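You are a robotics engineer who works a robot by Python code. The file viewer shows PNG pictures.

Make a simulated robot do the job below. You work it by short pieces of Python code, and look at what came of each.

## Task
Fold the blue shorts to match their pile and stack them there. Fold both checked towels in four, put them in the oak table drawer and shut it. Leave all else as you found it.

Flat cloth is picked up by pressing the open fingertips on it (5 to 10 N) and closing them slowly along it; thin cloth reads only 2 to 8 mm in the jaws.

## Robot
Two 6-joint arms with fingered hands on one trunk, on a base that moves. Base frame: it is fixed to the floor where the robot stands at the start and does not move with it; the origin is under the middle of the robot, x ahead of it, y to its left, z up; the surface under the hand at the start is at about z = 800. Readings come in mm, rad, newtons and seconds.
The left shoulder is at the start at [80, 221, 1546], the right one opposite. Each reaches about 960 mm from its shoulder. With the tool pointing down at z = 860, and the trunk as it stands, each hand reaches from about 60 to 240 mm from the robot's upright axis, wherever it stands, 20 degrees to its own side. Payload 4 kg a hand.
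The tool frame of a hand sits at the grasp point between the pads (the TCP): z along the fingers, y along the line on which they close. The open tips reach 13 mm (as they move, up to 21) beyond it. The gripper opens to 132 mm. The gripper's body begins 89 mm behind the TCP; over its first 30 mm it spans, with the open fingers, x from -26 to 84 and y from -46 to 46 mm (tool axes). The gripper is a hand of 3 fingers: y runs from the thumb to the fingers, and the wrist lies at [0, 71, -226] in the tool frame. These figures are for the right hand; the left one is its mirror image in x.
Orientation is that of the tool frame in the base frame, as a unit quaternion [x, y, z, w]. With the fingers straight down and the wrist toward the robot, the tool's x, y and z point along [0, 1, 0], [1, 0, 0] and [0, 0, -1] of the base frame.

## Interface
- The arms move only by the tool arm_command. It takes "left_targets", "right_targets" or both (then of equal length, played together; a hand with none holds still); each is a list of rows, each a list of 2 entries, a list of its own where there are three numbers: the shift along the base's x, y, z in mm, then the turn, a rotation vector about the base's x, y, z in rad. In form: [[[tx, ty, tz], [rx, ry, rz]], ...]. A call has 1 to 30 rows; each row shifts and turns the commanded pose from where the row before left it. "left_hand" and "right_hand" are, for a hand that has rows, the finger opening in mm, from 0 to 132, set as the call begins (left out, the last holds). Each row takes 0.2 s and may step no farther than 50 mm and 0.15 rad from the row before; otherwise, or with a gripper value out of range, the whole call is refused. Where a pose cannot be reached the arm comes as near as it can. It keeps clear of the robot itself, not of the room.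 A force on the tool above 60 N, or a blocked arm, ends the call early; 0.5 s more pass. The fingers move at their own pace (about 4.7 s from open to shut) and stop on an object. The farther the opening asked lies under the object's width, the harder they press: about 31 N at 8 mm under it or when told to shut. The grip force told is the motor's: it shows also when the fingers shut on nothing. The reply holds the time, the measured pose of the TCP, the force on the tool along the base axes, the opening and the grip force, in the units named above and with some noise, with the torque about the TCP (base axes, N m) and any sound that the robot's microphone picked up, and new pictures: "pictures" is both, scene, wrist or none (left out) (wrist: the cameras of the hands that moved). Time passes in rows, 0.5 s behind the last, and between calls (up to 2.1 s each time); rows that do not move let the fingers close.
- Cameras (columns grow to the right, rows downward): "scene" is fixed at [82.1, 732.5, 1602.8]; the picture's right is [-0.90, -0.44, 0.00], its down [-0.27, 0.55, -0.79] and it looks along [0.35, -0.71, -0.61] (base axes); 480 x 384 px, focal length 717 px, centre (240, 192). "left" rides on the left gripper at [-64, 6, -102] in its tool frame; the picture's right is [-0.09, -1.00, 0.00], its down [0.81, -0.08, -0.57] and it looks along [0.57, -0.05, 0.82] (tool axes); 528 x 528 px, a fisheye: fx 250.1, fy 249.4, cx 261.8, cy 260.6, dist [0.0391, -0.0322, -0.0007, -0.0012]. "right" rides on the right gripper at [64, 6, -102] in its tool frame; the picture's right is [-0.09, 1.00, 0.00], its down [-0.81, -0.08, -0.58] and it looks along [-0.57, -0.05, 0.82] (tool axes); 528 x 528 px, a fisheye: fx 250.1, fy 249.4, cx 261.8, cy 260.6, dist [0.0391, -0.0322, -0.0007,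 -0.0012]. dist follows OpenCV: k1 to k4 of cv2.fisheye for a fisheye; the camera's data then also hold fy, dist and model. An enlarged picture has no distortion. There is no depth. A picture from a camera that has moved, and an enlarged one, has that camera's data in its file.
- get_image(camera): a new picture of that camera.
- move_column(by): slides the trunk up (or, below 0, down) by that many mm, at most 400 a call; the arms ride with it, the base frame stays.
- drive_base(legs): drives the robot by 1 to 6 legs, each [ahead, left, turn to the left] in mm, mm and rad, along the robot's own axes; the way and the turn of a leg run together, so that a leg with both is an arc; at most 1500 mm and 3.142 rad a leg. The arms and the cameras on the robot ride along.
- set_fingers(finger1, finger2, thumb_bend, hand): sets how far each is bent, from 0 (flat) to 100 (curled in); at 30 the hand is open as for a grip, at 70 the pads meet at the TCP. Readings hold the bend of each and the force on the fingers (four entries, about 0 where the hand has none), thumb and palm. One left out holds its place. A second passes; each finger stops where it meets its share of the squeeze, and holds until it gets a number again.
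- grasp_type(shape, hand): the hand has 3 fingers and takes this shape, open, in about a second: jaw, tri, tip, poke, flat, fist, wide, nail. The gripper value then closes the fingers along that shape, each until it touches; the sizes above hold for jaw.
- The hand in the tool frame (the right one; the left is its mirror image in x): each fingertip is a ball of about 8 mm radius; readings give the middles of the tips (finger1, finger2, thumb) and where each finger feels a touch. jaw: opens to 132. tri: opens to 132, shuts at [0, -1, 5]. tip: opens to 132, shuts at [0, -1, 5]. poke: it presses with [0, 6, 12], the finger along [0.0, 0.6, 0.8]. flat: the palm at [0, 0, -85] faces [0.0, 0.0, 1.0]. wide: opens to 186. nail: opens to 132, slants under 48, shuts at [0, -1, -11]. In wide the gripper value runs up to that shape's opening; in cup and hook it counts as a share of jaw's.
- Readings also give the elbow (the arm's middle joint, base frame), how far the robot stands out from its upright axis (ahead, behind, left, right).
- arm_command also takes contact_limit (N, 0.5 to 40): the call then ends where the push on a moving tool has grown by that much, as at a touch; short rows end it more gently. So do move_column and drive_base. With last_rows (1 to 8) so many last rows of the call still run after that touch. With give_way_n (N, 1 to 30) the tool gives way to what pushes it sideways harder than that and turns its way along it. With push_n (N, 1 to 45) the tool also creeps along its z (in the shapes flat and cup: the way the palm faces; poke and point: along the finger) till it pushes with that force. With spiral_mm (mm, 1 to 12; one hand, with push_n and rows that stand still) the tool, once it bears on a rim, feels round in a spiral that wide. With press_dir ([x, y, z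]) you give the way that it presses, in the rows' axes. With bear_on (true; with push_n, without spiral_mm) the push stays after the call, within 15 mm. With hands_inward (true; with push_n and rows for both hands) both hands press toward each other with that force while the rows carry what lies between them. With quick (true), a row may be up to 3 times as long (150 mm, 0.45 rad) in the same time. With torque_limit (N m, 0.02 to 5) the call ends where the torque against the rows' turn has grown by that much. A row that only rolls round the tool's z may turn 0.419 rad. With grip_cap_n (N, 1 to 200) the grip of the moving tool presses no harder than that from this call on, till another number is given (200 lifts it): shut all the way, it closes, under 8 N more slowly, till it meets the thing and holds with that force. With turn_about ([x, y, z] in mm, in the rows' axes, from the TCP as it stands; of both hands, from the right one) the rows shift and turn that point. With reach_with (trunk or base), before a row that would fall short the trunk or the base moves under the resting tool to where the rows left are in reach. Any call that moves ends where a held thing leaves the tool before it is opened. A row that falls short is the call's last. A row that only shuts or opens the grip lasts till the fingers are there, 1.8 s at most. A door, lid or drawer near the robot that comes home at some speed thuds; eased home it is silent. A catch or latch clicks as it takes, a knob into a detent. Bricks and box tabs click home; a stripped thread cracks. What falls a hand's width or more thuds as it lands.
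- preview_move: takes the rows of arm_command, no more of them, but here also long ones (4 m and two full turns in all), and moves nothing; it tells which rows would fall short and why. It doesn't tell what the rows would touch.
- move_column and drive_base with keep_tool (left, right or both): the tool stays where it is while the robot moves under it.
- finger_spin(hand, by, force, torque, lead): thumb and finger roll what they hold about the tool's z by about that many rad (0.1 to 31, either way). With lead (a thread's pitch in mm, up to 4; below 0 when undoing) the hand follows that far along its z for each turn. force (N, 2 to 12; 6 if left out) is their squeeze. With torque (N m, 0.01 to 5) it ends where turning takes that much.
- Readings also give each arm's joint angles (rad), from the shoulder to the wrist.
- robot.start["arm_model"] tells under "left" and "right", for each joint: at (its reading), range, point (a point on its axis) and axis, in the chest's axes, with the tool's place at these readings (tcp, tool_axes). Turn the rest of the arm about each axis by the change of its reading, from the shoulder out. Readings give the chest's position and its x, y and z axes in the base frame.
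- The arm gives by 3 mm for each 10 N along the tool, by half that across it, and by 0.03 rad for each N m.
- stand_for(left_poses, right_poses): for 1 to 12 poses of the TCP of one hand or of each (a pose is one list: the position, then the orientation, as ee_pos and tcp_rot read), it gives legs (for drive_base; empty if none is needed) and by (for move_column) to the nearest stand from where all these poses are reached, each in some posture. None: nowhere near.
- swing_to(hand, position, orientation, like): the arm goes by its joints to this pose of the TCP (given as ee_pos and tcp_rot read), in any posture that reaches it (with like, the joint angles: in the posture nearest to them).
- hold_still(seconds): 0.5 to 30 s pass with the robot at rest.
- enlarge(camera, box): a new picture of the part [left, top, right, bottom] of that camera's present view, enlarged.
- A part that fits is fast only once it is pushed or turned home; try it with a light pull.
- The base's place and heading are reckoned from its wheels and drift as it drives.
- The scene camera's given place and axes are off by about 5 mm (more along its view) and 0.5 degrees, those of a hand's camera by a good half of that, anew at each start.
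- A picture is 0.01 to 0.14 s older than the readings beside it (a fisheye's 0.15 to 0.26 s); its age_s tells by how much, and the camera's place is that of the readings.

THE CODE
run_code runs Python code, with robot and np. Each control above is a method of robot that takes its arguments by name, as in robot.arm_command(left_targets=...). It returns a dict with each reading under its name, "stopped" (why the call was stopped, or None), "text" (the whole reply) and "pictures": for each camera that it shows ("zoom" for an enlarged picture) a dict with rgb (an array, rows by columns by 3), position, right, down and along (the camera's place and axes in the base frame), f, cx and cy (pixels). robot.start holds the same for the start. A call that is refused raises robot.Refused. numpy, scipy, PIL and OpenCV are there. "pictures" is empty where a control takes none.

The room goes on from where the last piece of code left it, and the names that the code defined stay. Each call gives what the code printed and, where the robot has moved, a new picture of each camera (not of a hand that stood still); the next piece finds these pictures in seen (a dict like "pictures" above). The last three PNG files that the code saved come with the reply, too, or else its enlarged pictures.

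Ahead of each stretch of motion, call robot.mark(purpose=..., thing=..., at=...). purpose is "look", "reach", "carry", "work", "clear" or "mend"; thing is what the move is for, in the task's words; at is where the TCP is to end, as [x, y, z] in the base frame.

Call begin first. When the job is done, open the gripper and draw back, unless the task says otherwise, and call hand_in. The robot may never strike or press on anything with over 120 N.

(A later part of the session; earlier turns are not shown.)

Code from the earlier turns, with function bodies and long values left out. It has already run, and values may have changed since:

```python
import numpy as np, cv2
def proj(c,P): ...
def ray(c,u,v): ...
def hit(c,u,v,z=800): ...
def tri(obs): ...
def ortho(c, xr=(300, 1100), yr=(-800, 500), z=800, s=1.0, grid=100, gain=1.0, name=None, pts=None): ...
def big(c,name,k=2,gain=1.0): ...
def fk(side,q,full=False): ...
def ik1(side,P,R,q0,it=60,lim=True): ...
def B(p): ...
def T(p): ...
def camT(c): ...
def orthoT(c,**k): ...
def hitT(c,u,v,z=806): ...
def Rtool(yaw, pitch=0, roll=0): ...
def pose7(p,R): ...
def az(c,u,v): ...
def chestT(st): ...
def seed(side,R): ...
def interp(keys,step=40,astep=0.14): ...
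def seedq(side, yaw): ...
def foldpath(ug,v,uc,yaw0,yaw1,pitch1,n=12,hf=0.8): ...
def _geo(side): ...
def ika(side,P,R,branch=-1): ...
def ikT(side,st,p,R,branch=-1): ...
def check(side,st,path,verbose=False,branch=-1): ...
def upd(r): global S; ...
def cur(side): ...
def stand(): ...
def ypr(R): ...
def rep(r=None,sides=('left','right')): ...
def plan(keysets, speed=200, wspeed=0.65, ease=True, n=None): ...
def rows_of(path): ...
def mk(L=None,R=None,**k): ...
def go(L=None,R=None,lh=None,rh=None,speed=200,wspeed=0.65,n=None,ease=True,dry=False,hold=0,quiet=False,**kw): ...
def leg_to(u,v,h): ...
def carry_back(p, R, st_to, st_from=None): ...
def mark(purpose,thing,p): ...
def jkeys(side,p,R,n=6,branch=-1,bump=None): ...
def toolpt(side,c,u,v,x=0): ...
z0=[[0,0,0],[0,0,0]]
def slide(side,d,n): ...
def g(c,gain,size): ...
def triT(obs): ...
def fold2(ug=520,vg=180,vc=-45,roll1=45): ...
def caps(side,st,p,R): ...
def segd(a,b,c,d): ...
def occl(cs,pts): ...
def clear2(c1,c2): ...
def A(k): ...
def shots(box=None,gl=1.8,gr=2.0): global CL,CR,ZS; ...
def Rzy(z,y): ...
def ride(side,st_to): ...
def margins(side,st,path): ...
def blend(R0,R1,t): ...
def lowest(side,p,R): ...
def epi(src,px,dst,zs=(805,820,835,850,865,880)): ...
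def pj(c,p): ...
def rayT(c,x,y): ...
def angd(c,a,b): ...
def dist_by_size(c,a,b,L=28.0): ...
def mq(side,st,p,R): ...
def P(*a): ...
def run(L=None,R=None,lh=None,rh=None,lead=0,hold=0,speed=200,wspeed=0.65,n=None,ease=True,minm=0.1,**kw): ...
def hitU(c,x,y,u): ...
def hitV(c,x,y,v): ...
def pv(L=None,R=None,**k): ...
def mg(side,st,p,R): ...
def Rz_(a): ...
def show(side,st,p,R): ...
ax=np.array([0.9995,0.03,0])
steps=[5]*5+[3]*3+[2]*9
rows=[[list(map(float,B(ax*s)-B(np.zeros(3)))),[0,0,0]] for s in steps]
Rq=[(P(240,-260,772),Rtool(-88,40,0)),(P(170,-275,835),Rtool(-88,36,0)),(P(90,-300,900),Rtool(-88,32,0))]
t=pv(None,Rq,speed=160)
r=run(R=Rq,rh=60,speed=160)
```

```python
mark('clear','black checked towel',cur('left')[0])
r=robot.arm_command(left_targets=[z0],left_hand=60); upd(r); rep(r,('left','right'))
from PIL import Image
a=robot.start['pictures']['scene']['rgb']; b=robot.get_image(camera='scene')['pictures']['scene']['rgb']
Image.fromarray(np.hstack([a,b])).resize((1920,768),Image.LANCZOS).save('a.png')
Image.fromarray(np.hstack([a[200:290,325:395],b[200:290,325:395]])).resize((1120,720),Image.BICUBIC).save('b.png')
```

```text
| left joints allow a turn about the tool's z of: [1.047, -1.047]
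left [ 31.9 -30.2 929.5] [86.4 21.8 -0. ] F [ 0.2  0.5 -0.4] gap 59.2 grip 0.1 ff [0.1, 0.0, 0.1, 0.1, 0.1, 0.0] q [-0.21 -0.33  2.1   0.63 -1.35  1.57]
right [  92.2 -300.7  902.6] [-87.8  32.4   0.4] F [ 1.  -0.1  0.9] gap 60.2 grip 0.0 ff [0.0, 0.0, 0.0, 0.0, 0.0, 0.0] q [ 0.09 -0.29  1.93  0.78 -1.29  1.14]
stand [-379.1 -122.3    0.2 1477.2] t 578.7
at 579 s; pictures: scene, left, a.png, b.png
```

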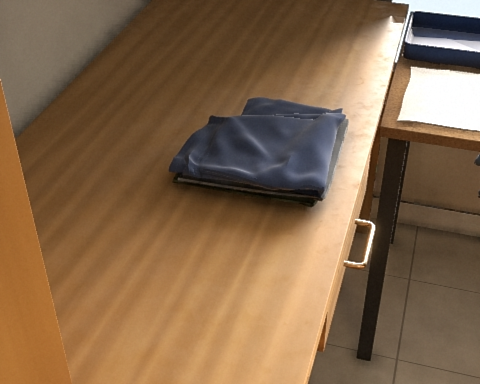

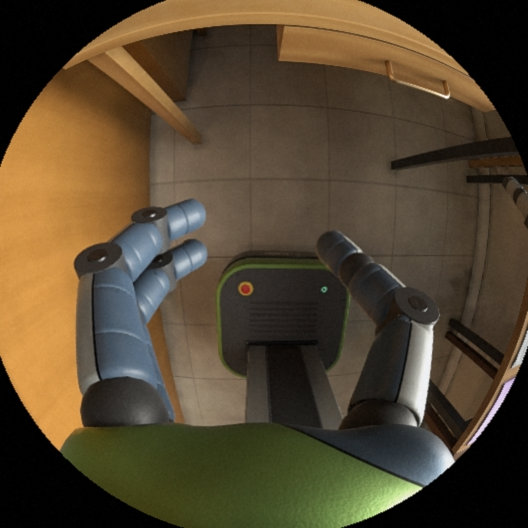

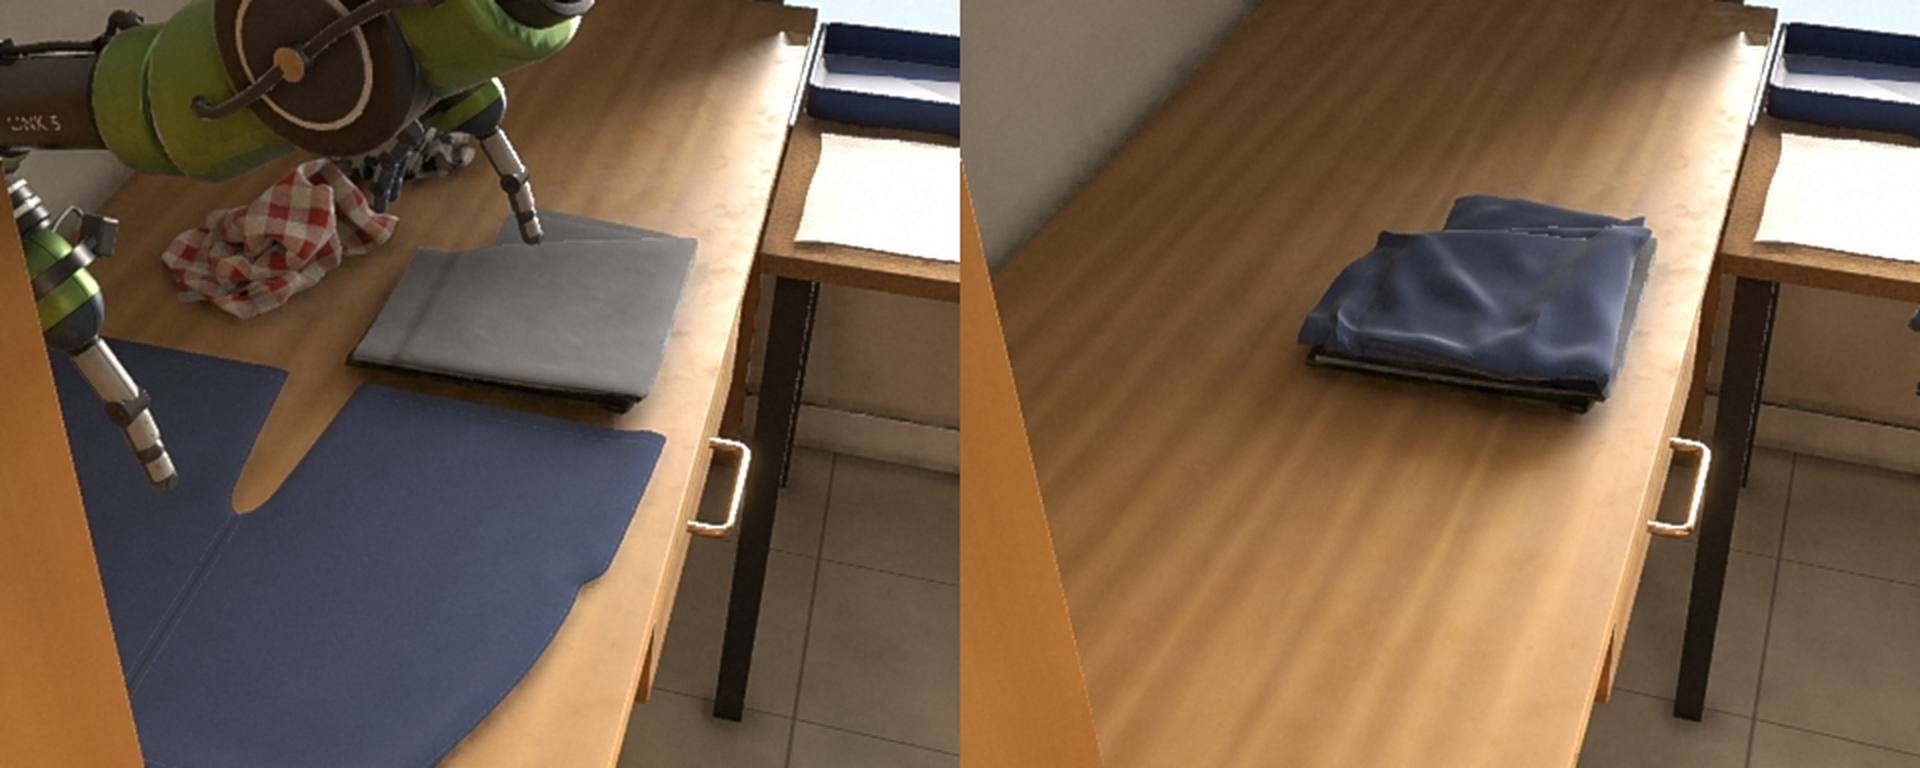

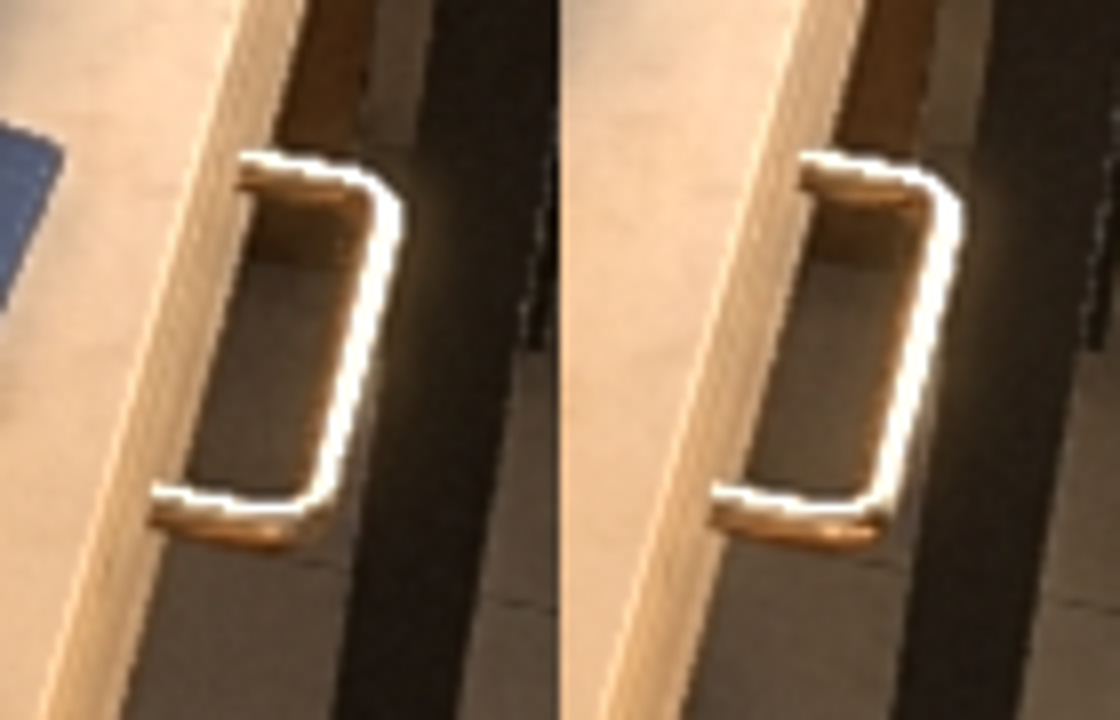

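Request:
hand_in()

```text
Handed in.
```

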